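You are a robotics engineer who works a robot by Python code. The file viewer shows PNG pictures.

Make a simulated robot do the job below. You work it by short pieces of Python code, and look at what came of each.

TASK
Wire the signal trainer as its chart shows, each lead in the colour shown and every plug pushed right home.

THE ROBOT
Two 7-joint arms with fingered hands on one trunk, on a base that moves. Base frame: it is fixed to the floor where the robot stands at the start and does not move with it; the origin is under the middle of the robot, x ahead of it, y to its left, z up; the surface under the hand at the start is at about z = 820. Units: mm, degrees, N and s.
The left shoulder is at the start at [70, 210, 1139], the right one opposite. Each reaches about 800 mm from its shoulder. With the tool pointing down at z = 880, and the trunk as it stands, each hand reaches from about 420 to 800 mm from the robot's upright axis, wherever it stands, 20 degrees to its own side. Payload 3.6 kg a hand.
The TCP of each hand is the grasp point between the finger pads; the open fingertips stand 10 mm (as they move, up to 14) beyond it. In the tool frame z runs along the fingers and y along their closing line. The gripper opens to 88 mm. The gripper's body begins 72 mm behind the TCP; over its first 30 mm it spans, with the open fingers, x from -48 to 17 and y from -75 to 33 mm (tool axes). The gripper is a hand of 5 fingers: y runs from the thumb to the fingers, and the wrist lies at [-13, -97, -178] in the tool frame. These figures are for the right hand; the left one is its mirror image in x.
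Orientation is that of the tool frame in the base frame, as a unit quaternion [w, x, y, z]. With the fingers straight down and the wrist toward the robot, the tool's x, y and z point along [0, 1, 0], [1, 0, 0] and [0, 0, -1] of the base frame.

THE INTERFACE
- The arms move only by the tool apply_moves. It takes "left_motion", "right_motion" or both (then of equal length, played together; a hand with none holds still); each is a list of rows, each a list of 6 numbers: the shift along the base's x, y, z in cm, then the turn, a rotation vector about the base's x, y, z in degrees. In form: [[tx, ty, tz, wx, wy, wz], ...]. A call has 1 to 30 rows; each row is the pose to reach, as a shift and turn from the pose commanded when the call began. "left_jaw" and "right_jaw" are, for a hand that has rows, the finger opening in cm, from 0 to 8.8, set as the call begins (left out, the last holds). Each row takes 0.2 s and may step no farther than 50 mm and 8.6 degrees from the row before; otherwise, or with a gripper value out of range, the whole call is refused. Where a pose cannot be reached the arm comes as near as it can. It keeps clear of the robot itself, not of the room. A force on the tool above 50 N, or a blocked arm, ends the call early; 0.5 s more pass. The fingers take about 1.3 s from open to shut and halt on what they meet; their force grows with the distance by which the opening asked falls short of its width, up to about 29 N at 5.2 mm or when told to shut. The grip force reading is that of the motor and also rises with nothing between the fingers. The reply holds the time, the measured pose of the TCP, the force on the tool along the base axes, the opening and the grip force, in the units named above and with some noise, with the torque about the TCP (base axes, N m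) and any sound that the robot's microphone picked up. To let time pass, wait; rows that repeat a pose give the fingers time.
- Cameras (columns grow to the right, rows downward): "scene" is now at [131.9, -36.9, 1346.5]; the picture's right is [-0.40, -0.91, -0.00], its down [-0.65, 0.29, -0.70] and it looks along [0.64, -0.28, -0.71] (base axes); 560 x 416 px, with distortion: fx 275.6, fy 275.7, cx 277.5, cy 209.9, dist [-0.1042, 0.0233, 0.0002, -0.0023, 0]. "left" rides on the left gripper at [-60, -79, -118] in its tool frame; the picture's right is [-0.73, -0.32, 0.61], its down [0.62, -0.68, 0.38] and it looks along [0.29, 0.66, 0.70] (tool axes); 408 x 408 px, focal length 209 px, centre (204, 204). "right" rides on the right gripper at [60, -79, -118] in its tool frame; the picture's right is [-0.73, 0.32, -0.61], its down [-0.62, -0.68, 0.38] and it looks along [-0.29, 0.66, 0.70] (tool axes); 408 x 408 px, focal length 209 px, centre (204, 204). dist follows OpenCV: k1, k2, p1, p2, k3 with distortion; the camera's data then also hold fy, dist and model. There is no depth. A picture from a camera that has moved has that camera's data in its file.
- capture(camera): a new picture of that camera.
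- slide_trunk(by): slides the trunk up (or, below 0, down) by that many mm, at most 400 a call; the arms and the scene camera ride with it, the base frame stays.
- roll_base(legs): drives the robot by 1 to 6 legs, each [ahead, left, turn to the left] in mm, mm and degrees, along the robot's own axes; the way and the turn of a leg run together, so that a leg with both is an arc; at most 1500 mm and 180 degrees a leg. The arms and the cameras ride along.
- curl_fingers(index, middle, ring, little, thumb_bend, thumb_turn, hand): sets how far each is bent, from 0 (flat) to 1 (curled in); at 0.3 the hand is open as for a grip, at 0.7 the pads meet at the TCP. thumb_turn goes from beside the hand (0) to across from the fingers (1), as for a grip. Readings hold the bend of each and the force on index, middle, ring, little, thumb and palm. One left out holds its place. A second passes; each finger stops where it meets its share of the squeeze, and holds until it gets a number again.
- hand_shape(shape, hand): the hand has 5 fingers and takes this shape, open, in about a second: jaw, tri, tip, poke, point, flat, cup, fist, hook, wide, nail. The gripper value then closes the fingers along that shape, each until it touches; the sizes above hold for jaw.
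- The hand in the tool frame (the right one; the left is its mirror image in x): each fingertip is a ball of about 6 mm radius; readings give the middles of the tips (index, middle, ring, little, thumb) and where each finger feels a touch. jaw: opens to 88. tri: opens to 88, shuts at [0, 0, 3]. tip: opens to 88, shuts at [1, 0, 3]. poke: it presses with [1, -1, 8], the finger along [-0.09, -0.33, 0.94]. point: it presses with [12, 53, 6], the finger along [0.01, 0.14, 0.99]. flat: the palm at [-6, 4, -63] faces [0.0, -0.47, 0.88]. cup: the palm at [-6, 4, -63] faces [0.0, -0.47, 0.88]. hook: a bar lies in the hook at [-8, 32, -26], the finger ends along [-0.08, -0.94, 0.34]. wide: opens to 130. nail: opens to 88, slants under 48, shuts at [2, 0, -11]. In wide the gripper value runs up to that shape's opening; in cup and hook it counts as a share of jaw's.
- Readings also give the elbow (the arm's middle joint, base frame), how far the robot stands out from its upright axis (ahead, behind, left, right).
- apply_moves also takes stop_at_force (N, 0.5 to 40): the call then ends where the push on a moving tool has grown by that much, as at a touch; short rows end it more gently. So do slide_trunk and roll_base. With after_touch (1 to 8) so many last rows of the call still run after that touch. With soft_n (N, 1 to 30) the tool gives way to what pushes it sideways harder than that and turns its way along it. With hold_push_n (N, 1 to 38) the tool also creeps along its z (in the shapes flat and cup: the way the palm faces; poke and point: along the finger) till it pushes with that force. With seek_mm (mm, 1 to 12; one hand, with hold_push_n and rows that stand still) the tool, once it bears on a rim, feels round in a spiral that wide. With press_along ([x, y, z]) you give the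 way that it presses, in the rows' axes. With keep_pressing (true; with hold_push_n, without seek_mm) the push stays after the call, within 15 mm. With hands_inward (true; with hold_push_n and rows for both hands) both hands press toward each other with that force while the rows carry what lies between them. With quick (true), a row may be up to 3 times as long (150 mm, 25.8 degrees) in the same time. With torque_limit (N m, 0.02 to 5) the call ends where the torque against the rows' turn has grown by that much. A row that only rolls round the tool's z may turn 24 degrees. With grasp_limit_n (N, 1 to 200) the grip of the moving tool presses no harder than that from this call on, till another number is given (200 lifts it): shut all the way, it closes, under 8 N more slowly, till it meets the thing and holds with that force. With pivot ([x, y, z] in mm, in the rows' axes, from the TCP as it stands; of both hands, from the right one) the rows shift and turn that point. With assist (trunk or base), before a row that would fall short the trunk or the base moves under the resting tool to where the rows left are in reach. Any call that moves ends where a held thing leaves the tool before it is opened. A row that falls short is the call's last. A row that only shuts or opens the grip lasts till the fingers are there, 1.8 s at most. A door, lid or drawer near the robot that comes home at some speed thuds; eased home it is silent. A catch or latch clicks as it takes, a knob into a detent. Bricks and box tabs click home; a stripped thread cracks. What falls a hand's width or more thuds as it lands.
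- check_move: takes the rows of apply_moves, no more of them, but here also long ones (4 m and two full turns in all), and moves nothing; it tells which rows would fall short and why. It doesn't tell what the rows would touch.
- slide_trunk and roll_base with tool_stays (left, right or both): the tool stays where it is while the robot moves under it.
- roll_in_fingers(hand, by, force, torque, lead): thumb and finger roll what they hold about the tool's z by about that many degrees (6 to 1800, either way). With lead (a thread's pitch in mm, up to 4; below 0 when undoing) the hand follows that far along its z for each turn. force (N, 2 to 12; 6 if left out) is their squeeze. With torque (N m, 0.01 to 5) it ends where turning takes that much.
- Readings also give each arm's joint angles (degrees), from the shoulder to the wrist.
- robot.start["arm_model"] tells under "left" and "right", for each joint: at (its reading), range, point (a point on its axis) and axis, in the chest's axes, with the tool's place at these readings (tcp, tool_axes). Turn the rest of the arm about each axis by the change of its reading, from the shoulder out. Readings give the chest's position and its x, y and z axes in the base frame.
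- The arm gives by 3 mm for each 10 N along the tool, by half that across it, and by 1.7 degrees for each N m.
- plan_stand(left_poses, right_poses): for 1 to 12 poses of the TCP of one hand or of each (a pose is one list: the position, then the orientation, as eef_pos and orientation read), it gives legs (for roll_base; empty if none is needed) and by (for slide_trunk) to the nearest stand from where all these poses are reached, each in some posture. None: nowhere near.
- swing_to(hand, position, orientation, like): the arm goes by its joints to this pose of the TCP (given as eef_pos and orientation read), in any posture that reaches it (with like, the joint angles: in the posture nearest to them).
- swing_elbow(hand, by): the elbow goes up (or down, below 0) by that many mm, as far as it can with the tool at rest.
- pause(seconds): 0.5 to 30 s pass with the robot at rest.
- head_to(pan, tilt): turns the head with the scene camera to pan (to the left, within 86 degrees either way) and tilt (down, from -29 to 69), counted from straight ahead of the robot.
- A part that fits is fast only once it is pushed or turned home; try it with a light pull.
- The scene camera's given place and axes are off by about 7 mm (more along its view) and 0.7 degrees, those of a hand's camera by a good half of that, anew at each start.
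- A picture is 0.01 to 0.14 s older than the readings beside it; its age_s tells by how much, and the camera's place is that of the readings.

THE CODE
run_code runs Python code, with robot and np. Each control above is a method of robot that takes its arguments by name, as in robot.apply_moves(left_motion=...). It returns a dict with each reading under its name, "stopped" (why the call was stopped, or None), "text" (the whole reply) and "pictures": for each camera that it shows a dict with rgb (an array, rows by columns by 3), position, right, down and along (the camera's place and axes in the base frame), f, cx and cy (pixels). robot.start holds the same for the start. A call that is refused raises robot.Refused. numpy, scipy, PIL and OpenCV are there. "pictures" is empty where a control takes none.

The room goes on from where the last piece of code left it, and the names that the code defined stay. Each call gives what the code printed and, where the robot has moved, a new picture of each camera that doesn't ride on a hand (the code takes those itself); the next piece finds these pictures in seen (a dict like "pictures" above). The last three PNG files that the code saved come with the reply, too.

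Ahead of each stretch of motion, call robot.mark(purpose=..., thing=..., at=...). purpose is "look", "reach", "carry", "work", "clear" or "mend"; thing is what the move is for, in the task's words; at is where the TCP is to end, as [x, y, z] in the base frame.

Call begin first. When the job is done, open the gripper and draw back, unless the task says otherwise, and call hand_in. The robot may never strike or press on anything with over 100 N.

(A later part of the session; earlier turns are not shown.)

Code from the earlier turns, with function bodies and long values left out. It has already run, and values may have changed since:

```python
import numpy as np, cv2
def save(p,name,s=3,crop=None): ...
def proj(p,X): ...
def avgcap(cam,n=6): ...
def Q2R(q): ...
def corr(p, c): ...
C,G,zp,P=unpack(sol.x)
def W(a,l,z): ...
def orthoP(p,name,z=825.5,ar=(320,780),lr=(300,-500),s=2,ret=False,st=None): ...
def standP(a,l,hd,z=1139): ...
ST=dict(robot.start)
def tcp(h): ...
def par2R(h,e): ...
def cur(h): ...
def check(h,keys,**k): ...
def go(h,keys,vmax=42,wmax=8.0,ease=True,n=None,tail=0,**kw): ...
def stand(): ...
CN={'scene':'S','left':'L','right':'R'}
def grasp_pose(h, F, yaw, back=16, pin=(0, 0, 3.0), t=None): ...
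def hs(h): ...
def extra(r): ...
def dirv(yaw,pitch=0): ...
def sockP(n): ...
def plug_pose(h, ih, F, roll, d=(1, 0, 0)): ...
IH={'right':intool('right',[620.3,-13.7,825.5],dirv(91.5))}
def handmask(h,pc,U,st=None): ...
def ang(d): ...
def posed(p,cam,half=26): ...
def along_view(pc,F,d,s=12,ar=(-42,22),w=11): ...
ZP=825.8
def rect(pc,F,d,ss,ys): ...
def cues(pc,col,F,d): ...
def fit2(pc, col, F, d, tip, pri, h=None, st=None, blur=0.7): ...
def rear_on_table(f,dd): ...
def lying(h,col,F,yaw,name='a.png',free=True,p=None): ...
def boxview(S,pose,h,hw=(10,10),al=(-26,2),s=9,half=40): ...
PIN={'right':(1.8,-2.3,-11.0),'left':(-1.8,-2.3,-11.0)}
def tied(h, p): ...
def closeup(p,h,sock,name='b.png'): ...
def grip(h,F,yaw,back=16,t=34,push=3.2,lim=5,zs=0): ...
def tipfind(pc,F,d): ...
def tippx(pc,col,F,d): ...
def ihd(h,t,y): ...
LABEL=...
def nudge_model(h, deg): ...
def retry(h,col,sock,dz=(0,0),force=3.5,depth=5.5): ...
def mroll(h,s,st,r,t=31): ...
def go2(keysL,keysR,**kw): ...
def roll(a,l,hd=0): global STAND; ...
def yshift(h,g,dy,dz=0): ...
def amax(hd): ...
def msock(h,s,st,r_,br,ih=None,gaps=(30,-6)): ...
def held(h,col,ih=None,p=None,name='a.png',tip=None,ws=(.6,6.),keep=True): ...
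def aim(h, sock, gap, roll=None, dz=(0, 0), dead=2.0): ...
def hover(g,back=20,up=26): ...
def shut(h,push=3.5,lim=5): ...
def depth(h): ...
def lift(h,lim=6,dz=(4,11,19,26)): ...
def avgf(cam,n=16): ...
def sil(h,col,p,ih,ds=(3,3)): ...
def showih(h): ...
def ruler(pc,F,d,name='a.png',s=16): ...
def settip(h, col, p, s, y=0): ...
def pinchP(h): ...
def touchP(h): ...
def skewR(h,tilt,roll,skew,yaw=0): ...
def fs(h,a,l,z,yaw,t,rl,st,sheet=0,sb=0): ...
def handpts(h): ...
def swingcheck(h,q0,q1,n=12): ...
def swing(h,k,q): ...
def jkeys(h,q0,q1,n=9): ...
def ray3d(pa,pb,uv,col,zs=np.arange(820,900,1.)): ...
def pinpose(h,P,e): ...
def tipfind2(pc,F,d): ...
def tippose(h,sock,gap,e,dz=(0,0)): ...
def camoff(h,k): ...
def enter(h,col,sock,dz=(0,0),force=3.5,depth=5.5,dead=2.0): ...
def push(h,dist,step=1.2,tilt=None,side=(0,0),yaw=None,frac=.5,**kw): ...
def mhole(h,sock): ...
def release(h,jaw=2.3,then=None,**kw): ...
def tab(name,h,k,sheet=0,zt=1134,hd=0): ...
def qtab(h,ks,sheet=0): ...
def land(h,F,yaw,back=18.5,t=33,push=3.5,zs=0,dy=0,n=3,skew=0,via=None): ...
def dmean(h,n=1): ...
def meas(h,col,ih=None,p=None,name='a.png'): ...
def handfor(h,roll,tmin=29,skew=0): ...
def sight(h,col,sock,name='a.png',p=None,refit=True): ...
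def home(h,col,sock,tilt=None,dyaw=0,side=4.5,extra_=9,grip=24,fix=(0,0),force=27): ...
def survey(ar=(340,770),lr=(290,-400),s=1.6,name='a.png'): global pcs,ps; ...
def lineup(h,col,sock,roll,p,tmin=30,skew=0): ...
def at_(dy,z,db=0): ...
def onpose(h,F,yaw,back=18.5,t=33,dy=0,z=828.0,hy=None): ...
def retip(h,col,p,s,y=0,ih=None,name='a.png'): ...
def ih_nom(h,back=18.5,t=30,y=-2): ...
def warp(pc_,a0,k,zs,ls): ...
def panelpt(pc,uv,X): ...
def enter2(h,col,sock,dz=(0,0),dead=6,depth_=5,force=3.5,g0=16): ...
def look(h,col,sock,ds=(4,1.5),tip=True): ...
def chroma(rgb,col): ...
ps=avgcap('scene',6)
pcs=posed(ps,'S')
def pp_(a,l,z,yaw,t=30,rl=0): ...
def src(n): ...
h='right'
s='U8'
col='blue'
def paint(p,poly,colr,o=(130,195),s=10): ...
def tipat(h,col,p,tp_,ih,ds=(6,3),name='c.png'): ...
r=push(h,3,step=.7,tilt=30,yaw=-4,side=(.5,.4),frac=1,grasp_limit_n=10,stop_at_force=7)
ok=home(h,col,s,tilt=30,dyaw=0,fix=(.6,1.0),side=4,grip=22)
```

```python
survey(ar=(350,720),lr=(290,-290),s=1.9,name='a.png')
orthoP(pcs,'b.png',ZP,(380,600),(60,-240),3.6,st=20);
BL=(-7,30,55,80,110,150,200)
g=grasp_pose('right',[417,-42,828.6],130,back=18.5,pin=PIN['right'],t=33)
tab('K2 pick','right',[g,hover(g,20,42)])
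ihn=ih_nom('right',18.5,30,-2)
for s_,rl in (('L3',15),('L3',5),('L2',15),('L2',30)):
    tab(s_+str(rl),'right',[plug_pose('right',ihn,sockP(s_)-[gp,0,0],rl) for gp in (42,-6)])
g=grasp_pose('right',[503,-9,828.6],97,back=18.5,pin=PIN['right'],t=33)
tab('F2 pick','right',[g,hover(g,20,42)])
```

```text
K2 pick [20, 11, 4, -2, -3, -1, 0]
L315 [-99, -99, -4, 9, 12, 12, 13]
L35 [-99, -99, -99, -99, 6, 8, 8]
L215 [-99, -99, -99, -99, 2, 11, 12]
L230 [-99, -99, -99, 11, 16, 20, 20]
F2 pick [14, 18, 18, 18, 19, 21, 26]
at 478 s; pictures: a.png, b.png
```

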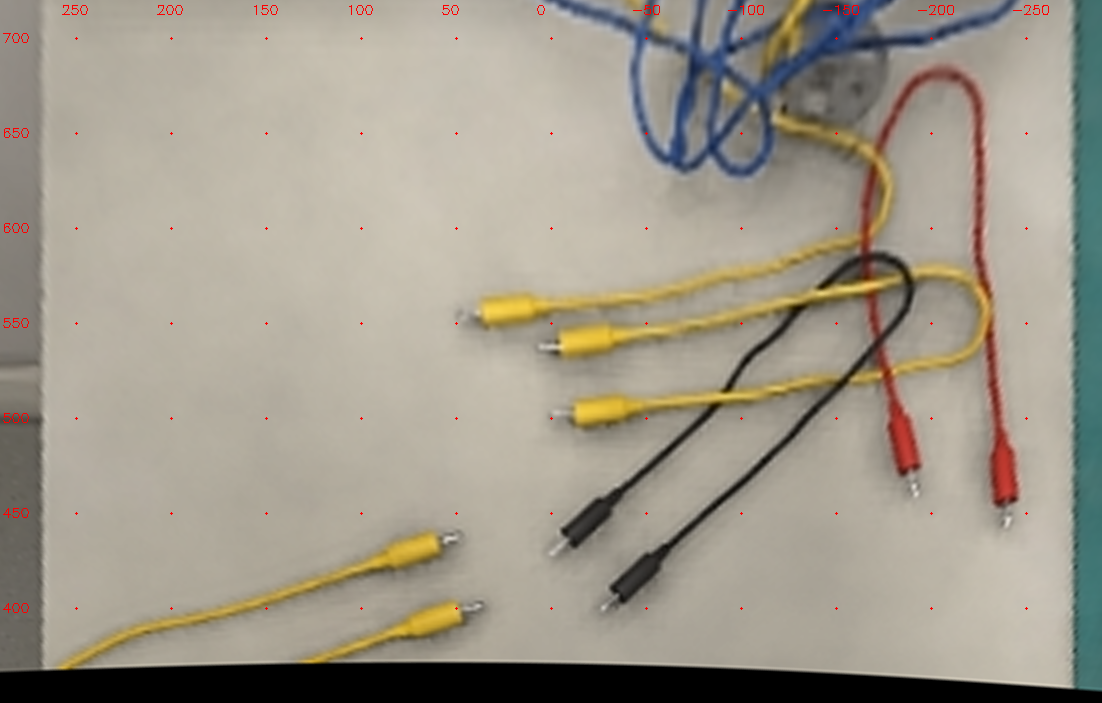

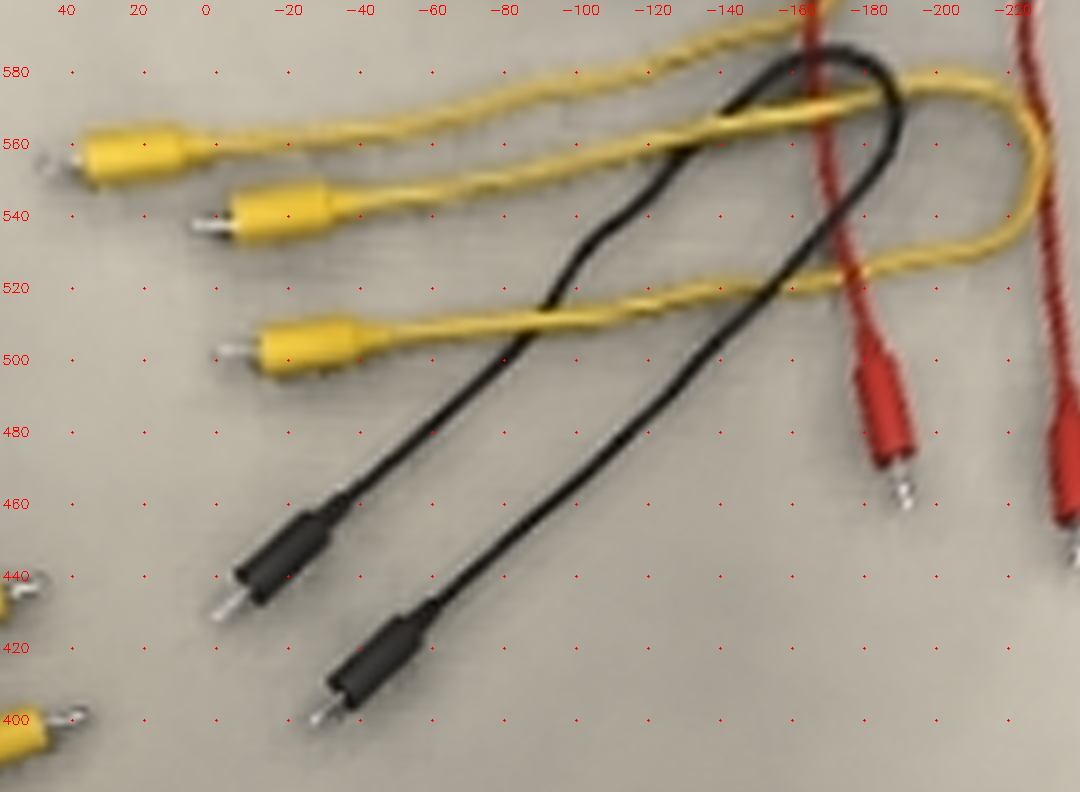

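```python
h='right'; col='black'
F,yw=np.array([407,-36.,ZP]),131
g=grasp_pose(h,[F[0],F[1],828.6],yw,back=18.5,pin=PIN[h],t=33); hv=hover(g,20,42); print(hv.round())
keys=[[640,-175,1015,5,31,9],[530,-150,965,60,32,5],[460,-100,900,112,33,1],hv]
qtab(h,keys+[g]); check(h,[cur(h)+[-24,5,30,0,0,0]]+keys)
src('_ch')
```

```text
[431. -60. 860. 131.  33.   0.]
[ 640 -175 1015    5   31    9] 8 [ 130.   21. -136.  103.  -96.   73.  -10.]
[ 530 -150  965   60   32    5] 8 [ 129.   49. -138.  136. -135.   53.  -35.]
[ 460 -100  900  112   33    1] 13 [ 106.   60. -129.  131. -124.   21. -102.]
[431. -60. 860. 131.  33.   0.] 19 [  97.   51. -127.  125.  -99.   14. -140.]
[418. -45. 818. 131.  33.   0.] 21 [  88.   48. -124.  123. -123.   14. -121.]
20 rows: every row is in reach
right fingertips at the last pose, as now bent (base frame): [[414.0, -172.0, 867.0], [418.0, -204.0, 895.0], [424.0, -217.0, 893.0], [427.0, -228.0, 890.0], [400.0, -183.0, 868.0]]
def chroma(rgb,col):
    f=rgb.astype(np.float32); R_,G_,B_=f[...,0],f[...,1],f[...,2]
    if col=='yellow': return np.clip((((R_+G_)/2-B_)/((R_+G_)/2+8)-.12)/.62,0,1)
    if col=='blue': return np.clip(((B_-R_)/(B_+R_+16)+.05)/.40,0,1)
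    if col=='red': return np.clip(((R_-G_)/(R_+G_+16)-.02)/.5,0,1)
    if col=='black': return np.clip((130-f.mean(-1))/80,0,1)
at 478 s; pictures: scene
```

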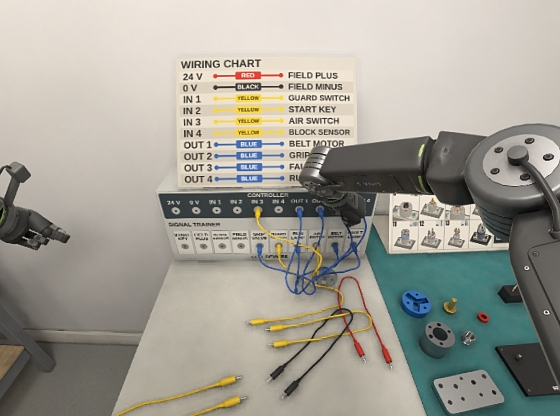

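```python
r=release(h,jaw=2.1,then=keys)
robot.mark(purpose='reach',thing='black lead, first plug',at=list(W(*g[:3])))
if np.linalg.norm(cur(h)[:3]-hv[:3])>5: go(h,[hv])
p=avgcap(h,5); save(p,'b.png',2.4)
F,yw=lying(h,'black',F,yw,p=p,free=False)
```

```text
right at [ 735.9 -175.5  982.8   -4.3   30.4   11.2] F [-0.2 -0.8  1.8] w 3.9 grip 21.9 q [115, 13, -133, 72, -92, 74, -18] t 478.6
right at [429.5 -60.8 861.2 131.3  33.    0.2] F [0.  0.2 0.3] w 21.5 grip 0.1 q [95, 52, -124, 126, -104, 16, -136] t 485.0
flat fit [408.5 -35.7 825.8] [133.  -0.] 0.144 0.66
at 485 s; pictures: scene, b.png, a.png
```

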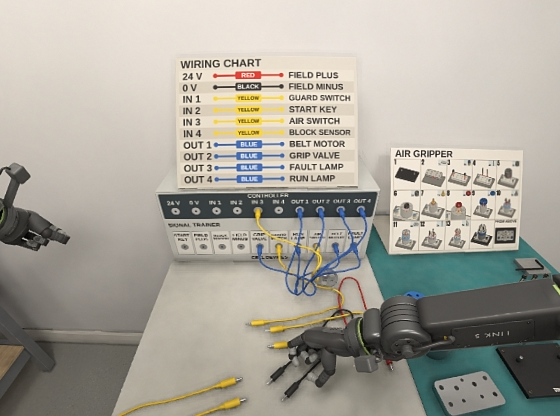

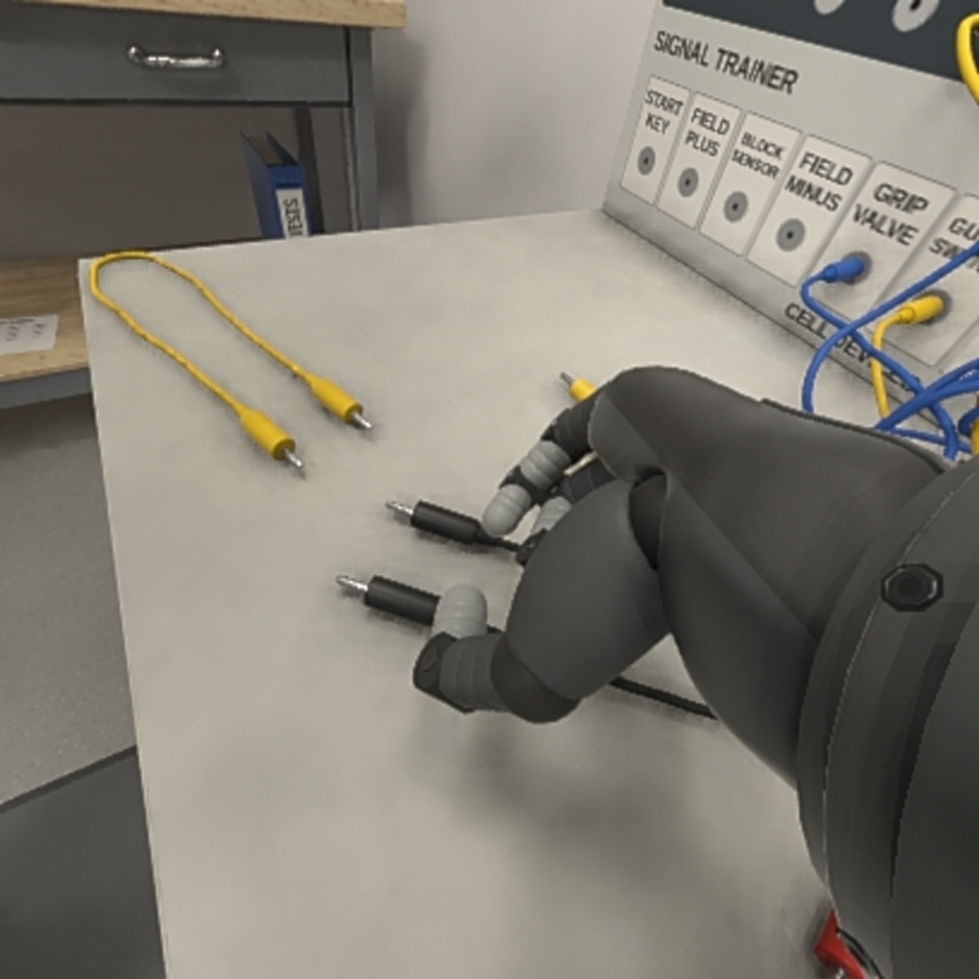

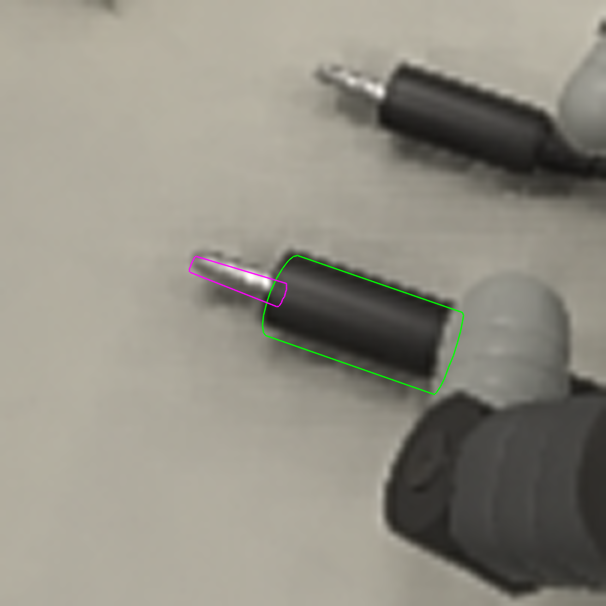

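```python
g_=p['rgb'].astype(float).mean(-1); print(g_[236:262,165].round())
_ch1=chroma
def chroma(rgb,col):
    if col=='black':
        g=rgb.astype(np.float32).mean(-1); bg=cv2.GaussianBlur(cv2.morphologyEx(g,cv2.MORPH_CLOSE,np.ones((1,1),np.uint8)),(0,0),1)
        return np.clip((BK[0]-g)/(BK[0]-BK[1]),0,1)
    return _ch1(rgb,col)
BK=[112,68]
F,yw=lying(h,'black',F,yw,p=p,free=False)
```

```text
[157. 154. 150. 150. 147. 147.  93.  44.  43.  55.  71.  83.  74.  65.  62.  52.  42.  37.  34.  30.  44.  75.  80.  86. 110. 119.]
flat fit [408.6 -35.7 825.8] [132.2  -0. ] 0.118 0.77
at 485 s; pictures: a.png
```

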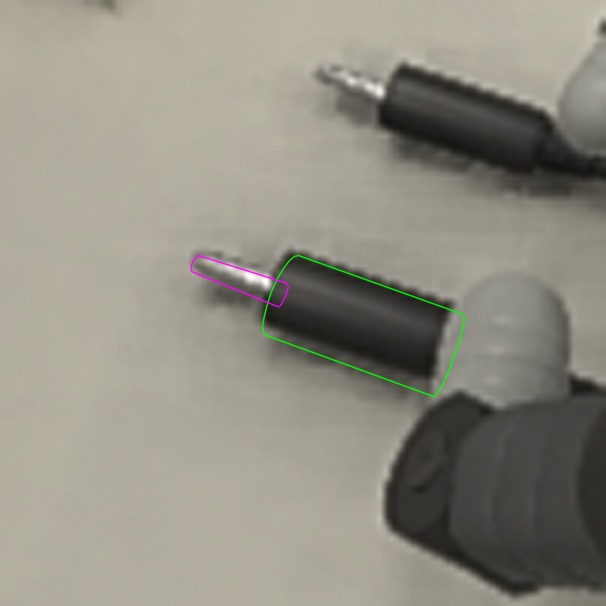

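```python
F=F+.6*dirv(yw-90)
zb=land(h,F,yw,back=19,skew=1); print(zb)
if zb<828.8:
    shut(h); robot.mark(purpose='carry',thing='black plug to FIELD MINUS',at=list(W(*(sockP('L3')-[45,0,0])))); lift(h,lim=6,dz=(4,11,18))
    ih=ih_nom(h,19,32,-2); p=meas(h,col,ih=ih); save(p,'b.png',2.4)
```

```text
right at [421.2 -43.9 817.  131.2  32.8  -0.5] F [ 0.2 -0.8  1.5] w 21.4 grip 0.1 q [81, 50, -118, 123, -122, 17, -125] t 486.7
right at [421.1 -44.1 816.8 131.   32.9  -0.4] F [-0.5  0.8  4.6] w 21.4 grip 0.1 q [81, 50, -118, 123, -122, 17, -126] t 487.7
  tips [2.4, 17.1, -10.9] [2.5, -16.8, -12.1] ff [0.6, 0.1, 0.0, 0.0, 3.3, 0.0] touch [[-1.3, 13.0, -4.9], None, None, None, [-1.6, -19.4, -5.2]] M [-0.06  0.04  0.02]
  ballsP [array([436.5, -35.8, 827.4]), array([411.3, -58.5, 828.2])] touchP [array([433.4, -38.4, 820.3]), array([409.2, -60. , 820.2])]
828.2032183682578
right at [420.7 -45.3 816.2 131.2  32.8  -0.5] F [-0.5 -0.2  2. ] w 7.9 grip 2.9 q [81, 50, -118, 123, -122, 17, -125] t 489.1
  tips [3.9, 8.0, -11.5] [2.1, -13.0, -11.6] ff [4.2, 0.1, 0.0, 0.0, 4.5, 0.0] touch [[2.0, 4.6, -9.7], None, None, None, [2.2, -9.6, -10.8]] M [ 0.    0.   -0.02]
  ballsP [array([428.6, -42.3, 828. ]), array([413.9, -57.3, 827. ])] touchP [array([426.5, -45. , 825.5]), array([416.1, -54.7, 826.4])]
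right at [419.8 -44.5 832.7 131.2  32.8  -0.5] F [ 0.8  0.3 -0.5] w 7.2 grip 3.0 q [84, 51, -118, 125, -120, 18, -126] t 490.2
  tips [3.0, 8.0, -10.1] [2.1, -13.0, -11.6] ff [2.8, 0.0, 0.1, 0.0, 2.8, 0.0] touch [[3.6, 3.9, -9.1], None, None, None, [3.3, -7.6, -13.4]] M [-0.02  0.01 -0.01]
  shallow by -0.8
tip reads 16.9; in tool [18.4 -4.   0.2] tilt 33.3 yaw -5.4 back 19.4 axis-pinch [-0.2  0.3  0.4] th 11.2
at 490 s; pictures: scene, a.png, b.png
```

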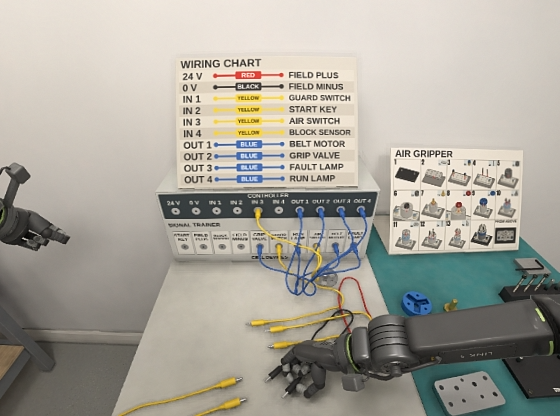

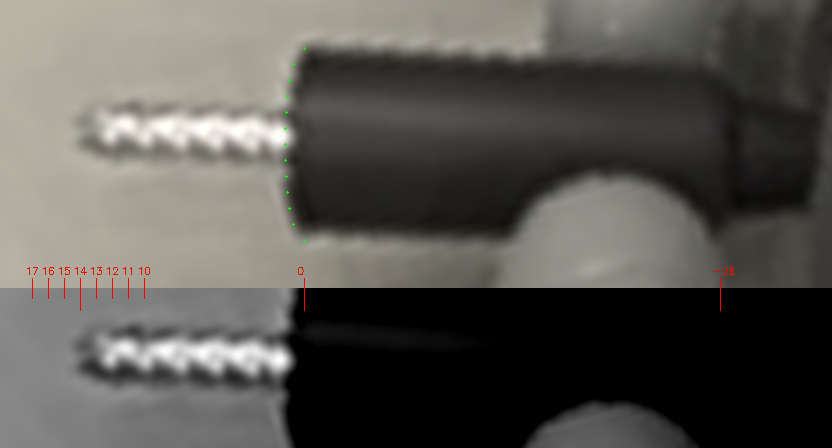

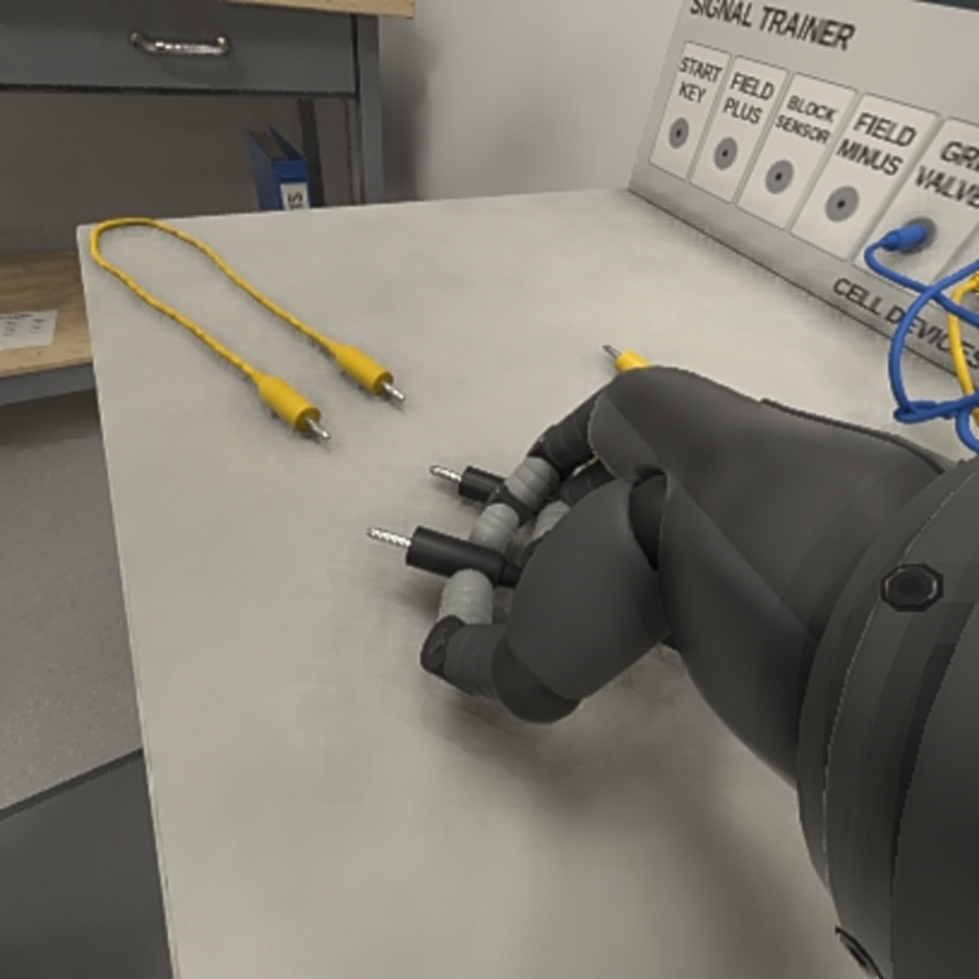

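```python
s='L3'; ih=ih_nom(h,19.2,32,-3)
k1=[[450,-55,865,112,33,1],[530,-75,900,72,32,5],[585,-85,905,35,31,9]]
qtab(h,k1); check(h,k1,vmax=32)
pre0=plug_pose(h,ih,sockP(s)-[42,0,-2],10); print(pre0.round(1))
st=standP(66,150,0,stand()[3])
for k in [np.array(k1[-1])+[0,157,0,0,0,0],[640,74,880,8,31,10],pre0,pre0+[48,0,0,0,0,0]]:
    m,q=fs(h,*k,st,0); print(np.round(k),round(m),q.round())
print(stand())
```

```text
[450 -55 865 112  33   1] 13 [  91.   53. -121.  131. -147.   28.  -82.]
[530 -75 900  72  32   5] 14 [ 111.   38. -132.  130. -149.   52.  -31.]
[585 -85 905  35  31   9] 15 [ 114.   22. -132.  117. -125.   66.   -5.]
14 rows: every row is in reach
right fingertips at the last pose, as now bent (base frame): [[542.0, -249.0, 914.0], [514.0, -251.0, 940.0], [499.0, -254.0, 938.0], [488.0, -257.0, 937.0], [533.0, -230.0, 918.0]]
[695.8  72.6 865.1  -3.   31.5   9.9]
[585  72 905  35  31   9] 15 [ 114.   22. -132.  118. -126.   66.   -5.]
[640  74 880   8  31  10] 11 [ 110.    7. -135.   95. -105.   70.    6.]
[696.  73. 865.  -3.  31.  10.] 10 [ 103.   -1. -137.   72.  -96.   71.    1.]
[744.  73. 865.  -3.  31.  10.] 10 [  97.   -5. -137.   52.  -93.   70.  -12.]
(61.1, -24.6, np.float64(-16.098862155782133), 1138.1)
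at 490 s; pictures: scene
```

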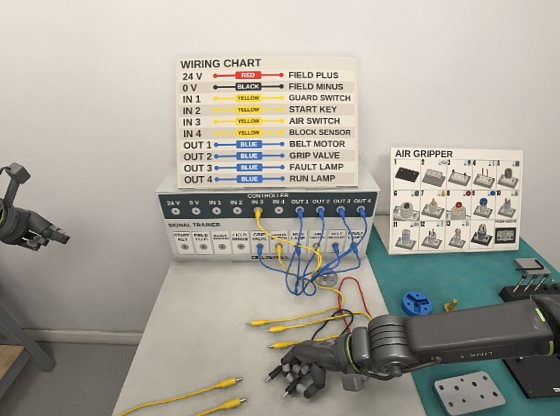

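```python
r=go(h,k1,jaw=0,grasp_limit_n=20,vmax=32); extra(r)
if not r.get('stopped'):
    r=roll(65,150)
    c=cur(h); k2=[[640,pre0[1]+1,880,8,31,10],pre0]; check(h,k2,vmax=30)
    r=go(h,k2,vmax=30); hs(h); extra(r); print(depth(h))
    p=avgcap(h,6); save(p,'b.png',2.4); p=meas(h,col,ih=ih,p=p)
```

```text
right at [585.  -86.2 905.1  34.8  31.2   8.7] F [-0.3  0.3  0.1] w 4.9 grip 8.8 q [98, 31, -114, 118, -132, 81, -16] t 493.5
base [  64.8  149.  1136. ] -0.5
left at [ 591.7  531.4 1039.4  -40.3   34.    15.1] F [-0.3 -0.1  0.8] w 21.5 grip 0.0 q [133, 83, -125, 109, -101, 63, -85] t 495.5
right at [584.8  70.7 905.   35.   31.    8.8] F [ 0.3 -0.   0.3] w 5.7 grip 9.3 q [99, 30, -114, 118, -132, 81, -16] t 495.5
7 rows: every row is in reach
right fingertips at the last pose, as now bent (base frame): [[684.0, -125.0, 874.0], [658.0, -112.0, 903.0], [645.0, -105.0, 901.0], [635.0, -101.0, 899.0], [689.0, -107.0, 878.0]]
right at [696.   72.2 864.9  -3.1  31.3   9.7] F [-1.1 -0.3 -1.5] w 5.2 grip 9.4 q [98, 3, -127, 71, -105, 78, -1] t 497.5
  tips [2.8, 6.7, -10.7] [1.7, -11.1, -11.9] ff [9.5, 0.0, 0.0, 0.1, 9.5, 0.1] touch [[2.9, 3.9, -10.0], None, None, None, [2.3, -8.4, -11.6]] M [ 0.01 -0.01  0.04]
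0.2
tip reads 15.2; in tool [18.7 -3.9 -0.1] tilt 30.3 yaw -5.8 back 19.9 axis-pinch [-0.7  0.3  1.2] th 8.5
at 497 s; pictures: scene, b.png, a.png
```

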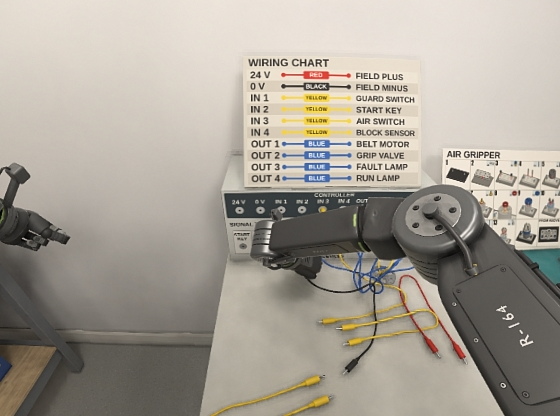

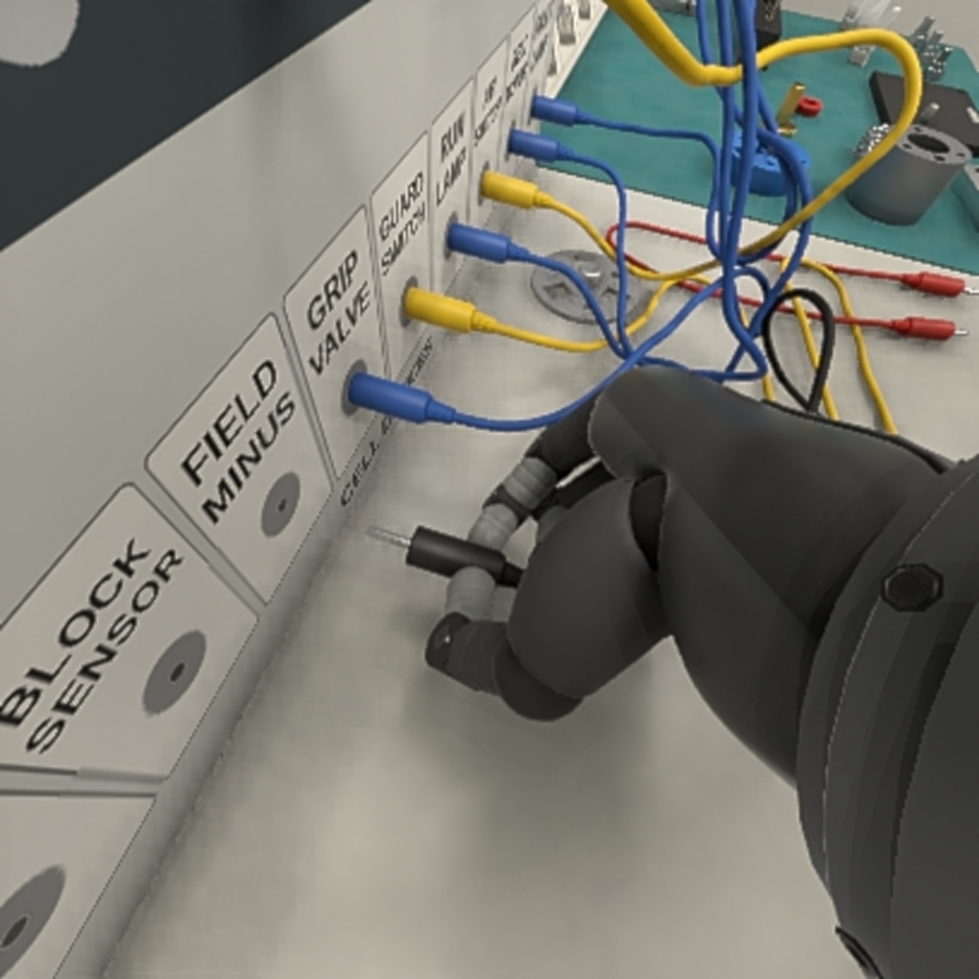

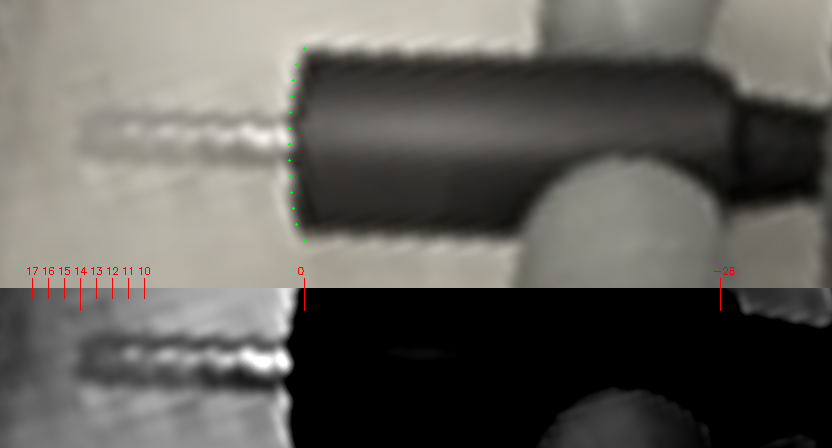

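```python
BK=[140,85]
p=meas(h,col,ih=ih,p=p); retip_=None
pc=corr(tied(h,p),C[CN[h]])
settip(h,col,p,14.0,-.3); pp,R=tcp(h); ruler(pc,pp+R@IH[h][0],R@IH[h][1],'c.png')
_=sight(h,col,s,p=p,refit=False,name=None)
e=handfor(h,10,30,0); k=tippose(h,s,20,e); print(k.round(1),ang(par2R(h,e)@IH[h][1]),'camera off %.0f'%camoff(h,tippose(h,s,10,e)))
```

```text
tip reads 15.4; in tool [18.7 -4.6 -0.6] tilt 32.3 yaw -7.8 back 19.7 axis-pinch [-0.1  0.3  0.2] th 9.1
in tool [18.7 -4.4 -0.5] tilt 31.7 yaw -7.3 back 19.8 axis-pinch [-0.3  0.3  0.5] th 8.8
sockets ['L2', 'L3'] off [-0.1  0.2  0. ] dir [4.2 0.8]
   tip-socket [-27.7   1.4   1.8]  face-socket [-41.6   0.4   1.6] camera off panel 70
[717.4  73.  863.5  -7.4  30.4   9.8] [-0. -0.] camera off 27
at 497 s; pictures: a.png, c.png
```

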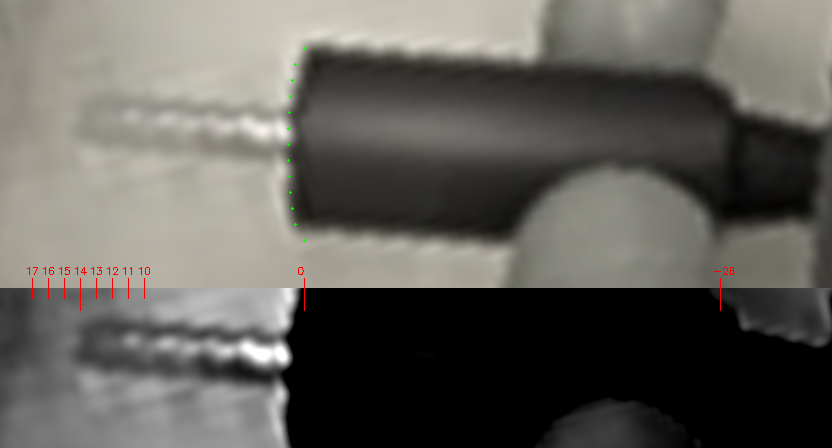

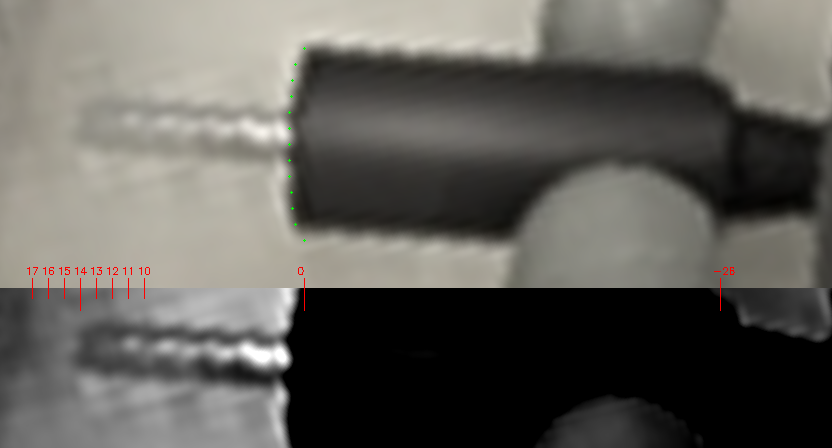

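```python
_hm=handmask
MASKIDX=False
def handmask(h,pc,U,st=None):
    m=_hm(h,pc,U,st)
    if MASKIDX:
        st=st or ST; p=np.array(st[h+'_eef_pos']); R=Q2R(st[h+'_orientation']); a=p+R@np.array(st[h+'_fingertips'][0]); dd=R@np.array([0,.94,-.34])
        for s_,r_ in((0,8),(5,8.5),(10,9)):
            X=a+s_*dd; z=(X-pc['position'])@np.array(pc['along']); m|=np.linalg.norm(U-proj(pc,X)[0],axis=1)<r_*pc['f']/z+.8
    return m
MASKIDX=True; BK=[128,72]
p=meas(h,col,ih=ih,p=p)
_=sight(h,col,s,p=p,refit=False,name=None)
e=handfor(h,10,30,0); k=tippose(h,s,20,e); print(k.round(1),ang(par2R(h,e)@IH[h][1]),'camera off %.0f'%camoff(h,tippose(h,s,10,e)))
```

```text
tip reads 15.0; in tool [18.6 -3.5  0.5] tilt 28.9 yaw -4.6 back 20.1 axis-pinch [-1.1  0.3  2.1] th 8.1
sockets ['L2', 'L3'] off [-0.1  0.2  0. ] dir [1.1 3.1]
   tip-socket [-27.2  -0.1   1.4]  face-socket [-41.2  -0.4   0.6] camera off panel 70
[717.   73.  864.2  -4.7  30.    9.8] [-0.3  1.8] camera off 29
at 497 s; pictures: a.png
```

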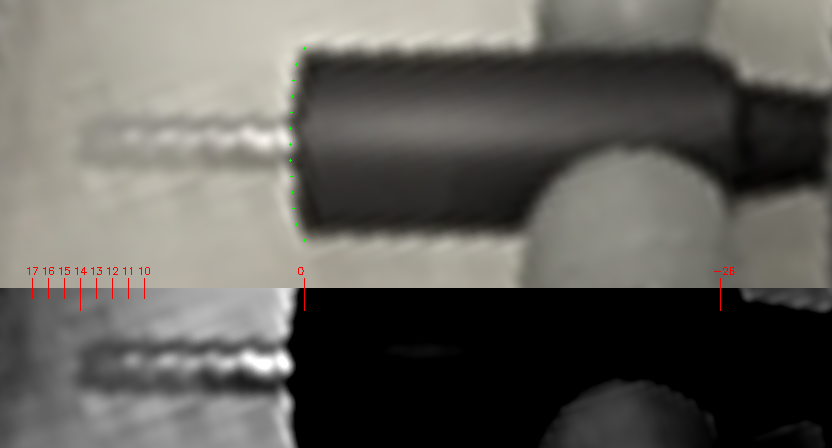

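```python
r=go(h,[k],vmax=9); hs(h); p=look(h,col,s)
```

```text
right at [717.3  73.3 864.8  -4.7  30.3   9.8] F [-0.7 -0.3 -0.4] w 4.8 grip 9.5 q [96, 0, -126, 61, -103, 78, -7] t 498.9
  tips [4.0, 7.4, -10.0] [0.7, -12.1, -12.8] ff [8.8, 0.0, 0.1, 0.1, 8.7, 0.1] touch [[4.4, 2.2, -10.6], None, None, None, [1.9, -7.7, -9.7]] M [-0.04  0.05  0.02]
in tool [18.  -5.1  1.3] tilt 29.3 yaw -8.8 back 20.0 axis-pinch [-1.6  0.3  3. ] th 6.1
sockets ['L2', 'L3'] off [-0.1  0.1 -0.3] dir [3.8 2.5]
   tip-socket [-5.8  3.1  0.5]  face-socket [-19.8   2.2  -0.1] camera off panel 45
pinch-axis [-39.9   0.6   2.4] depth 0.6 tip reads 19.2
at 499 s; pictures: scene, a.png, c.png, b.png
```

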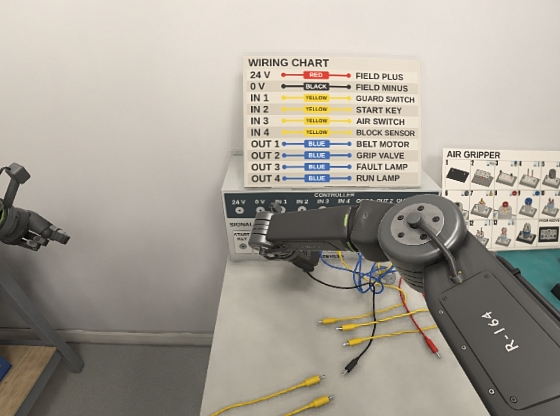

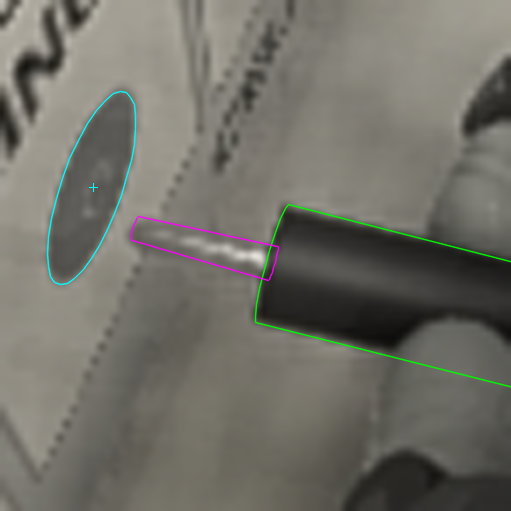

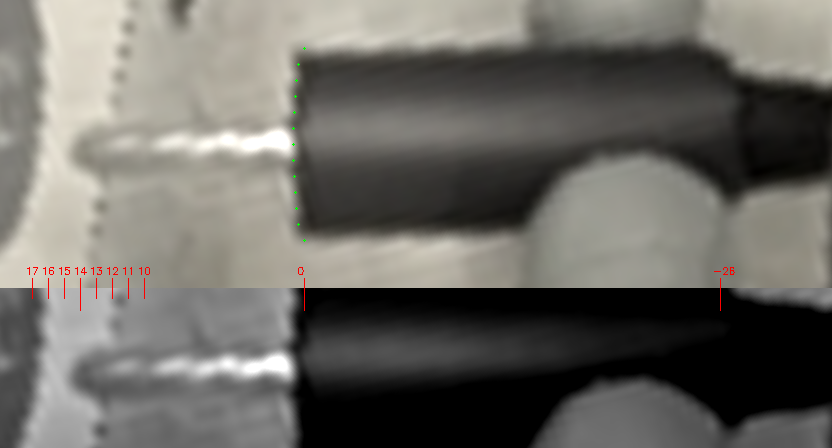

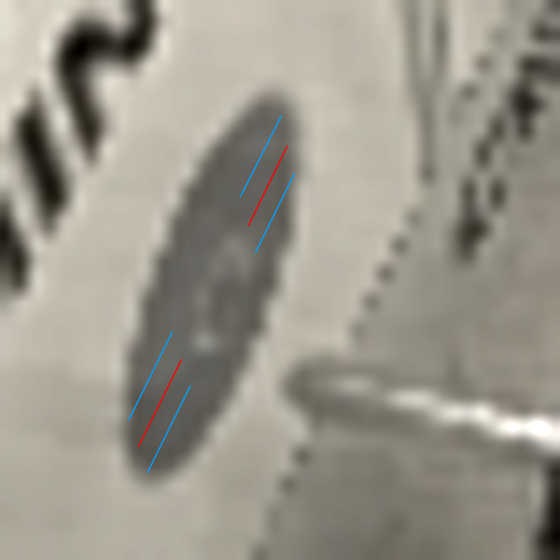

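```python
settip(h,col,p,14.5,.4); _=sight(h,col,s,p=p,refit=False,name=None)
robot.mark(purpose='work',thing='black plug into '+LABEL[s],at=list(W(*aim(h,s,0)[:3])))
p=enter2(h,col,s,(0,-.3),dead=4,g0=16.5)
```

```text
in tool [18.4 -5.7  0.8] tilt 28.5 yaw -10.4 back 20.3 axis-pinch [-1.4  0.3  2.7] th 4.8
sockets ['L2', 'L3'] off [-0.1  0.1 -0.3] dir [5.3 3.5]
   tip-socket [-5.7  3.9  1.4]  face-socket [-19.6   2.6   0.6] camera off panel 45
right at [725.9  69.3 863.4  -6.8  28.9   9.7] F [-1.8  0.2  0.6] w 4.8 grip 9.4 q [93, -1, -123, 54, -103, 80, -11] t 501.4
  tips [4.0, 7.4, -10.0] [0.7, -12.1, -12.8] ff [8.7, 0.0, 0.0, 0.1, 8.4, 0.1] touch [[4.0, 3.6, -10.2], None, None, None, [2.2, -8.1, -9.2]] M [ 0.03 -0.    0.  ]
in tool [17.9 -5.6  0.5] tilt 28.6 yaw -10.4 back 19.6 axis-pinch [-1.4  0.3  2.7] th 4.5
sockets ['L2', 'L3'] off [-0.1 -0.9 -0.3] dir [3.4 2.1]
   tip-socket [ 2.6 -0.1 -0.7]  face-socket [-11.3  -1.   -1.2] camera off panel 31
pinch-axis [-31.   -2.3   1.1] depth 1.0
at 501 s; pictures: scene, a.png, b.png
```

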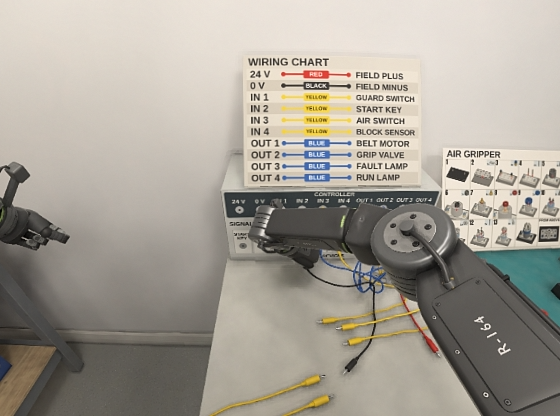

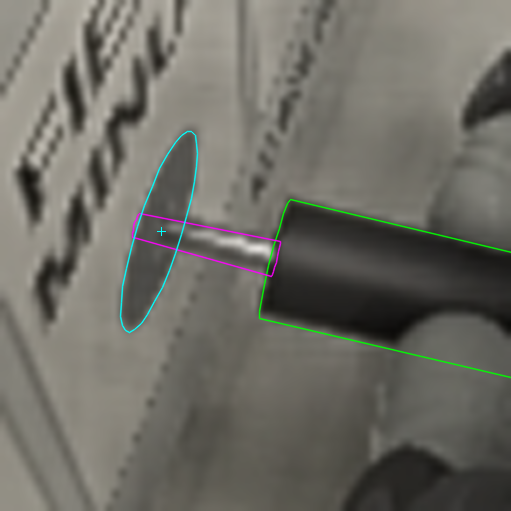

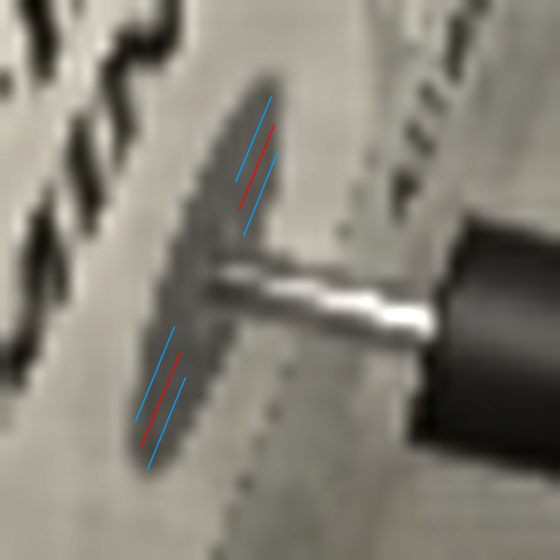

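```python
ok=home(h,col,s,tilt=31.5,dyaw=2.5,fix=(1.3,.3),side=4.2); print(ok)
```

```text
right at [741.8  73.8 865.8  -4.5  31.7   9.6] F [-19.4  -4.8  -1. ] w 4.3 grip 24.1 q [89, -2, -117, 49, -112, 81, -14] t 504.0
  tips [3.3, 8.4, -9.7] [-0.8, -9.7, -13.2] ff [27.7, 0.1, 0.0, 0.0, 22.1, 0.0] touch [[3.4, 5.5, -8.9], None, None, None, [-0.1, -6.3, -11.3]] M [ 0.01 -0.13 -0.04]
  > heard: snap
M at hole [-33.   8.  43.]
moved in hand [-1.8  2.  -1.9] 3.9 deg sockets ['L2'] off [-0.1 -0.9 -0.3] dir [4.6 8.6]
   tip-socket [15.2  3.4  4.4]  face-socket [1.4 2.3 2.3] camera off panel 24
pinch-axis [-16.7   0.7   2.5] 0.9
True
at 504 s; pictures: scene, a.png, b.png
```

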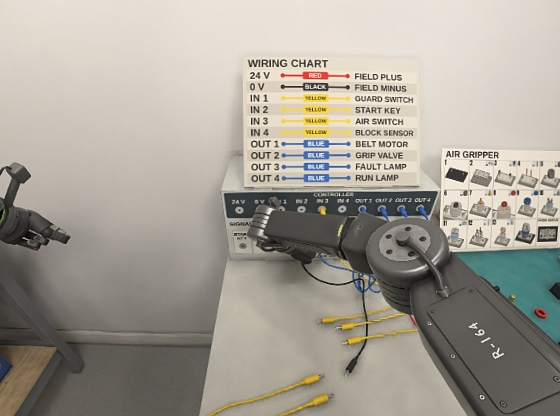

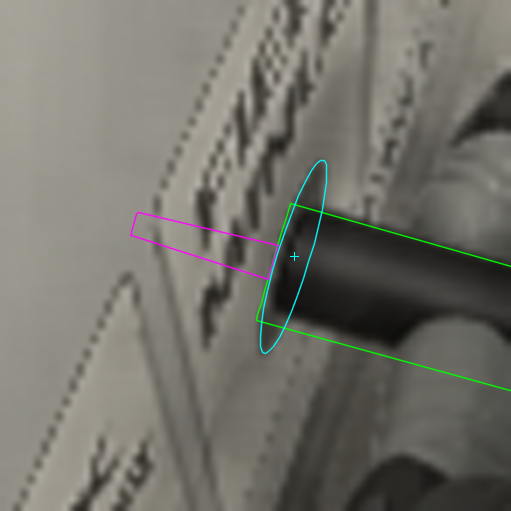

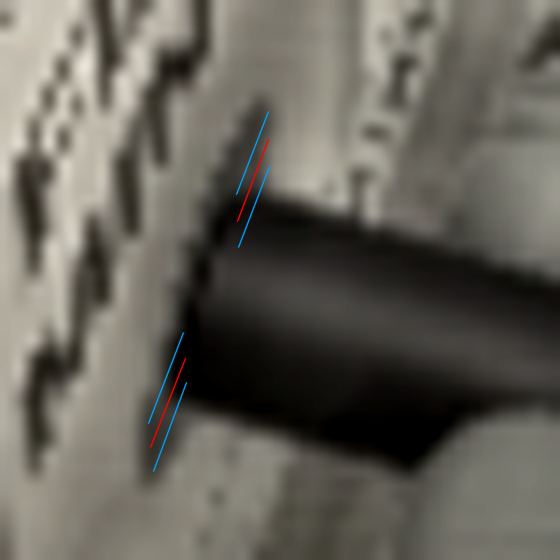

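```python
MASKIDX=False
survey(ar=(370,700),lr=(140,-200),s=3,name='a.png'); save(ps,'b.png',2)
```

```text
at 504 s; pictures: a.png, b.png
```

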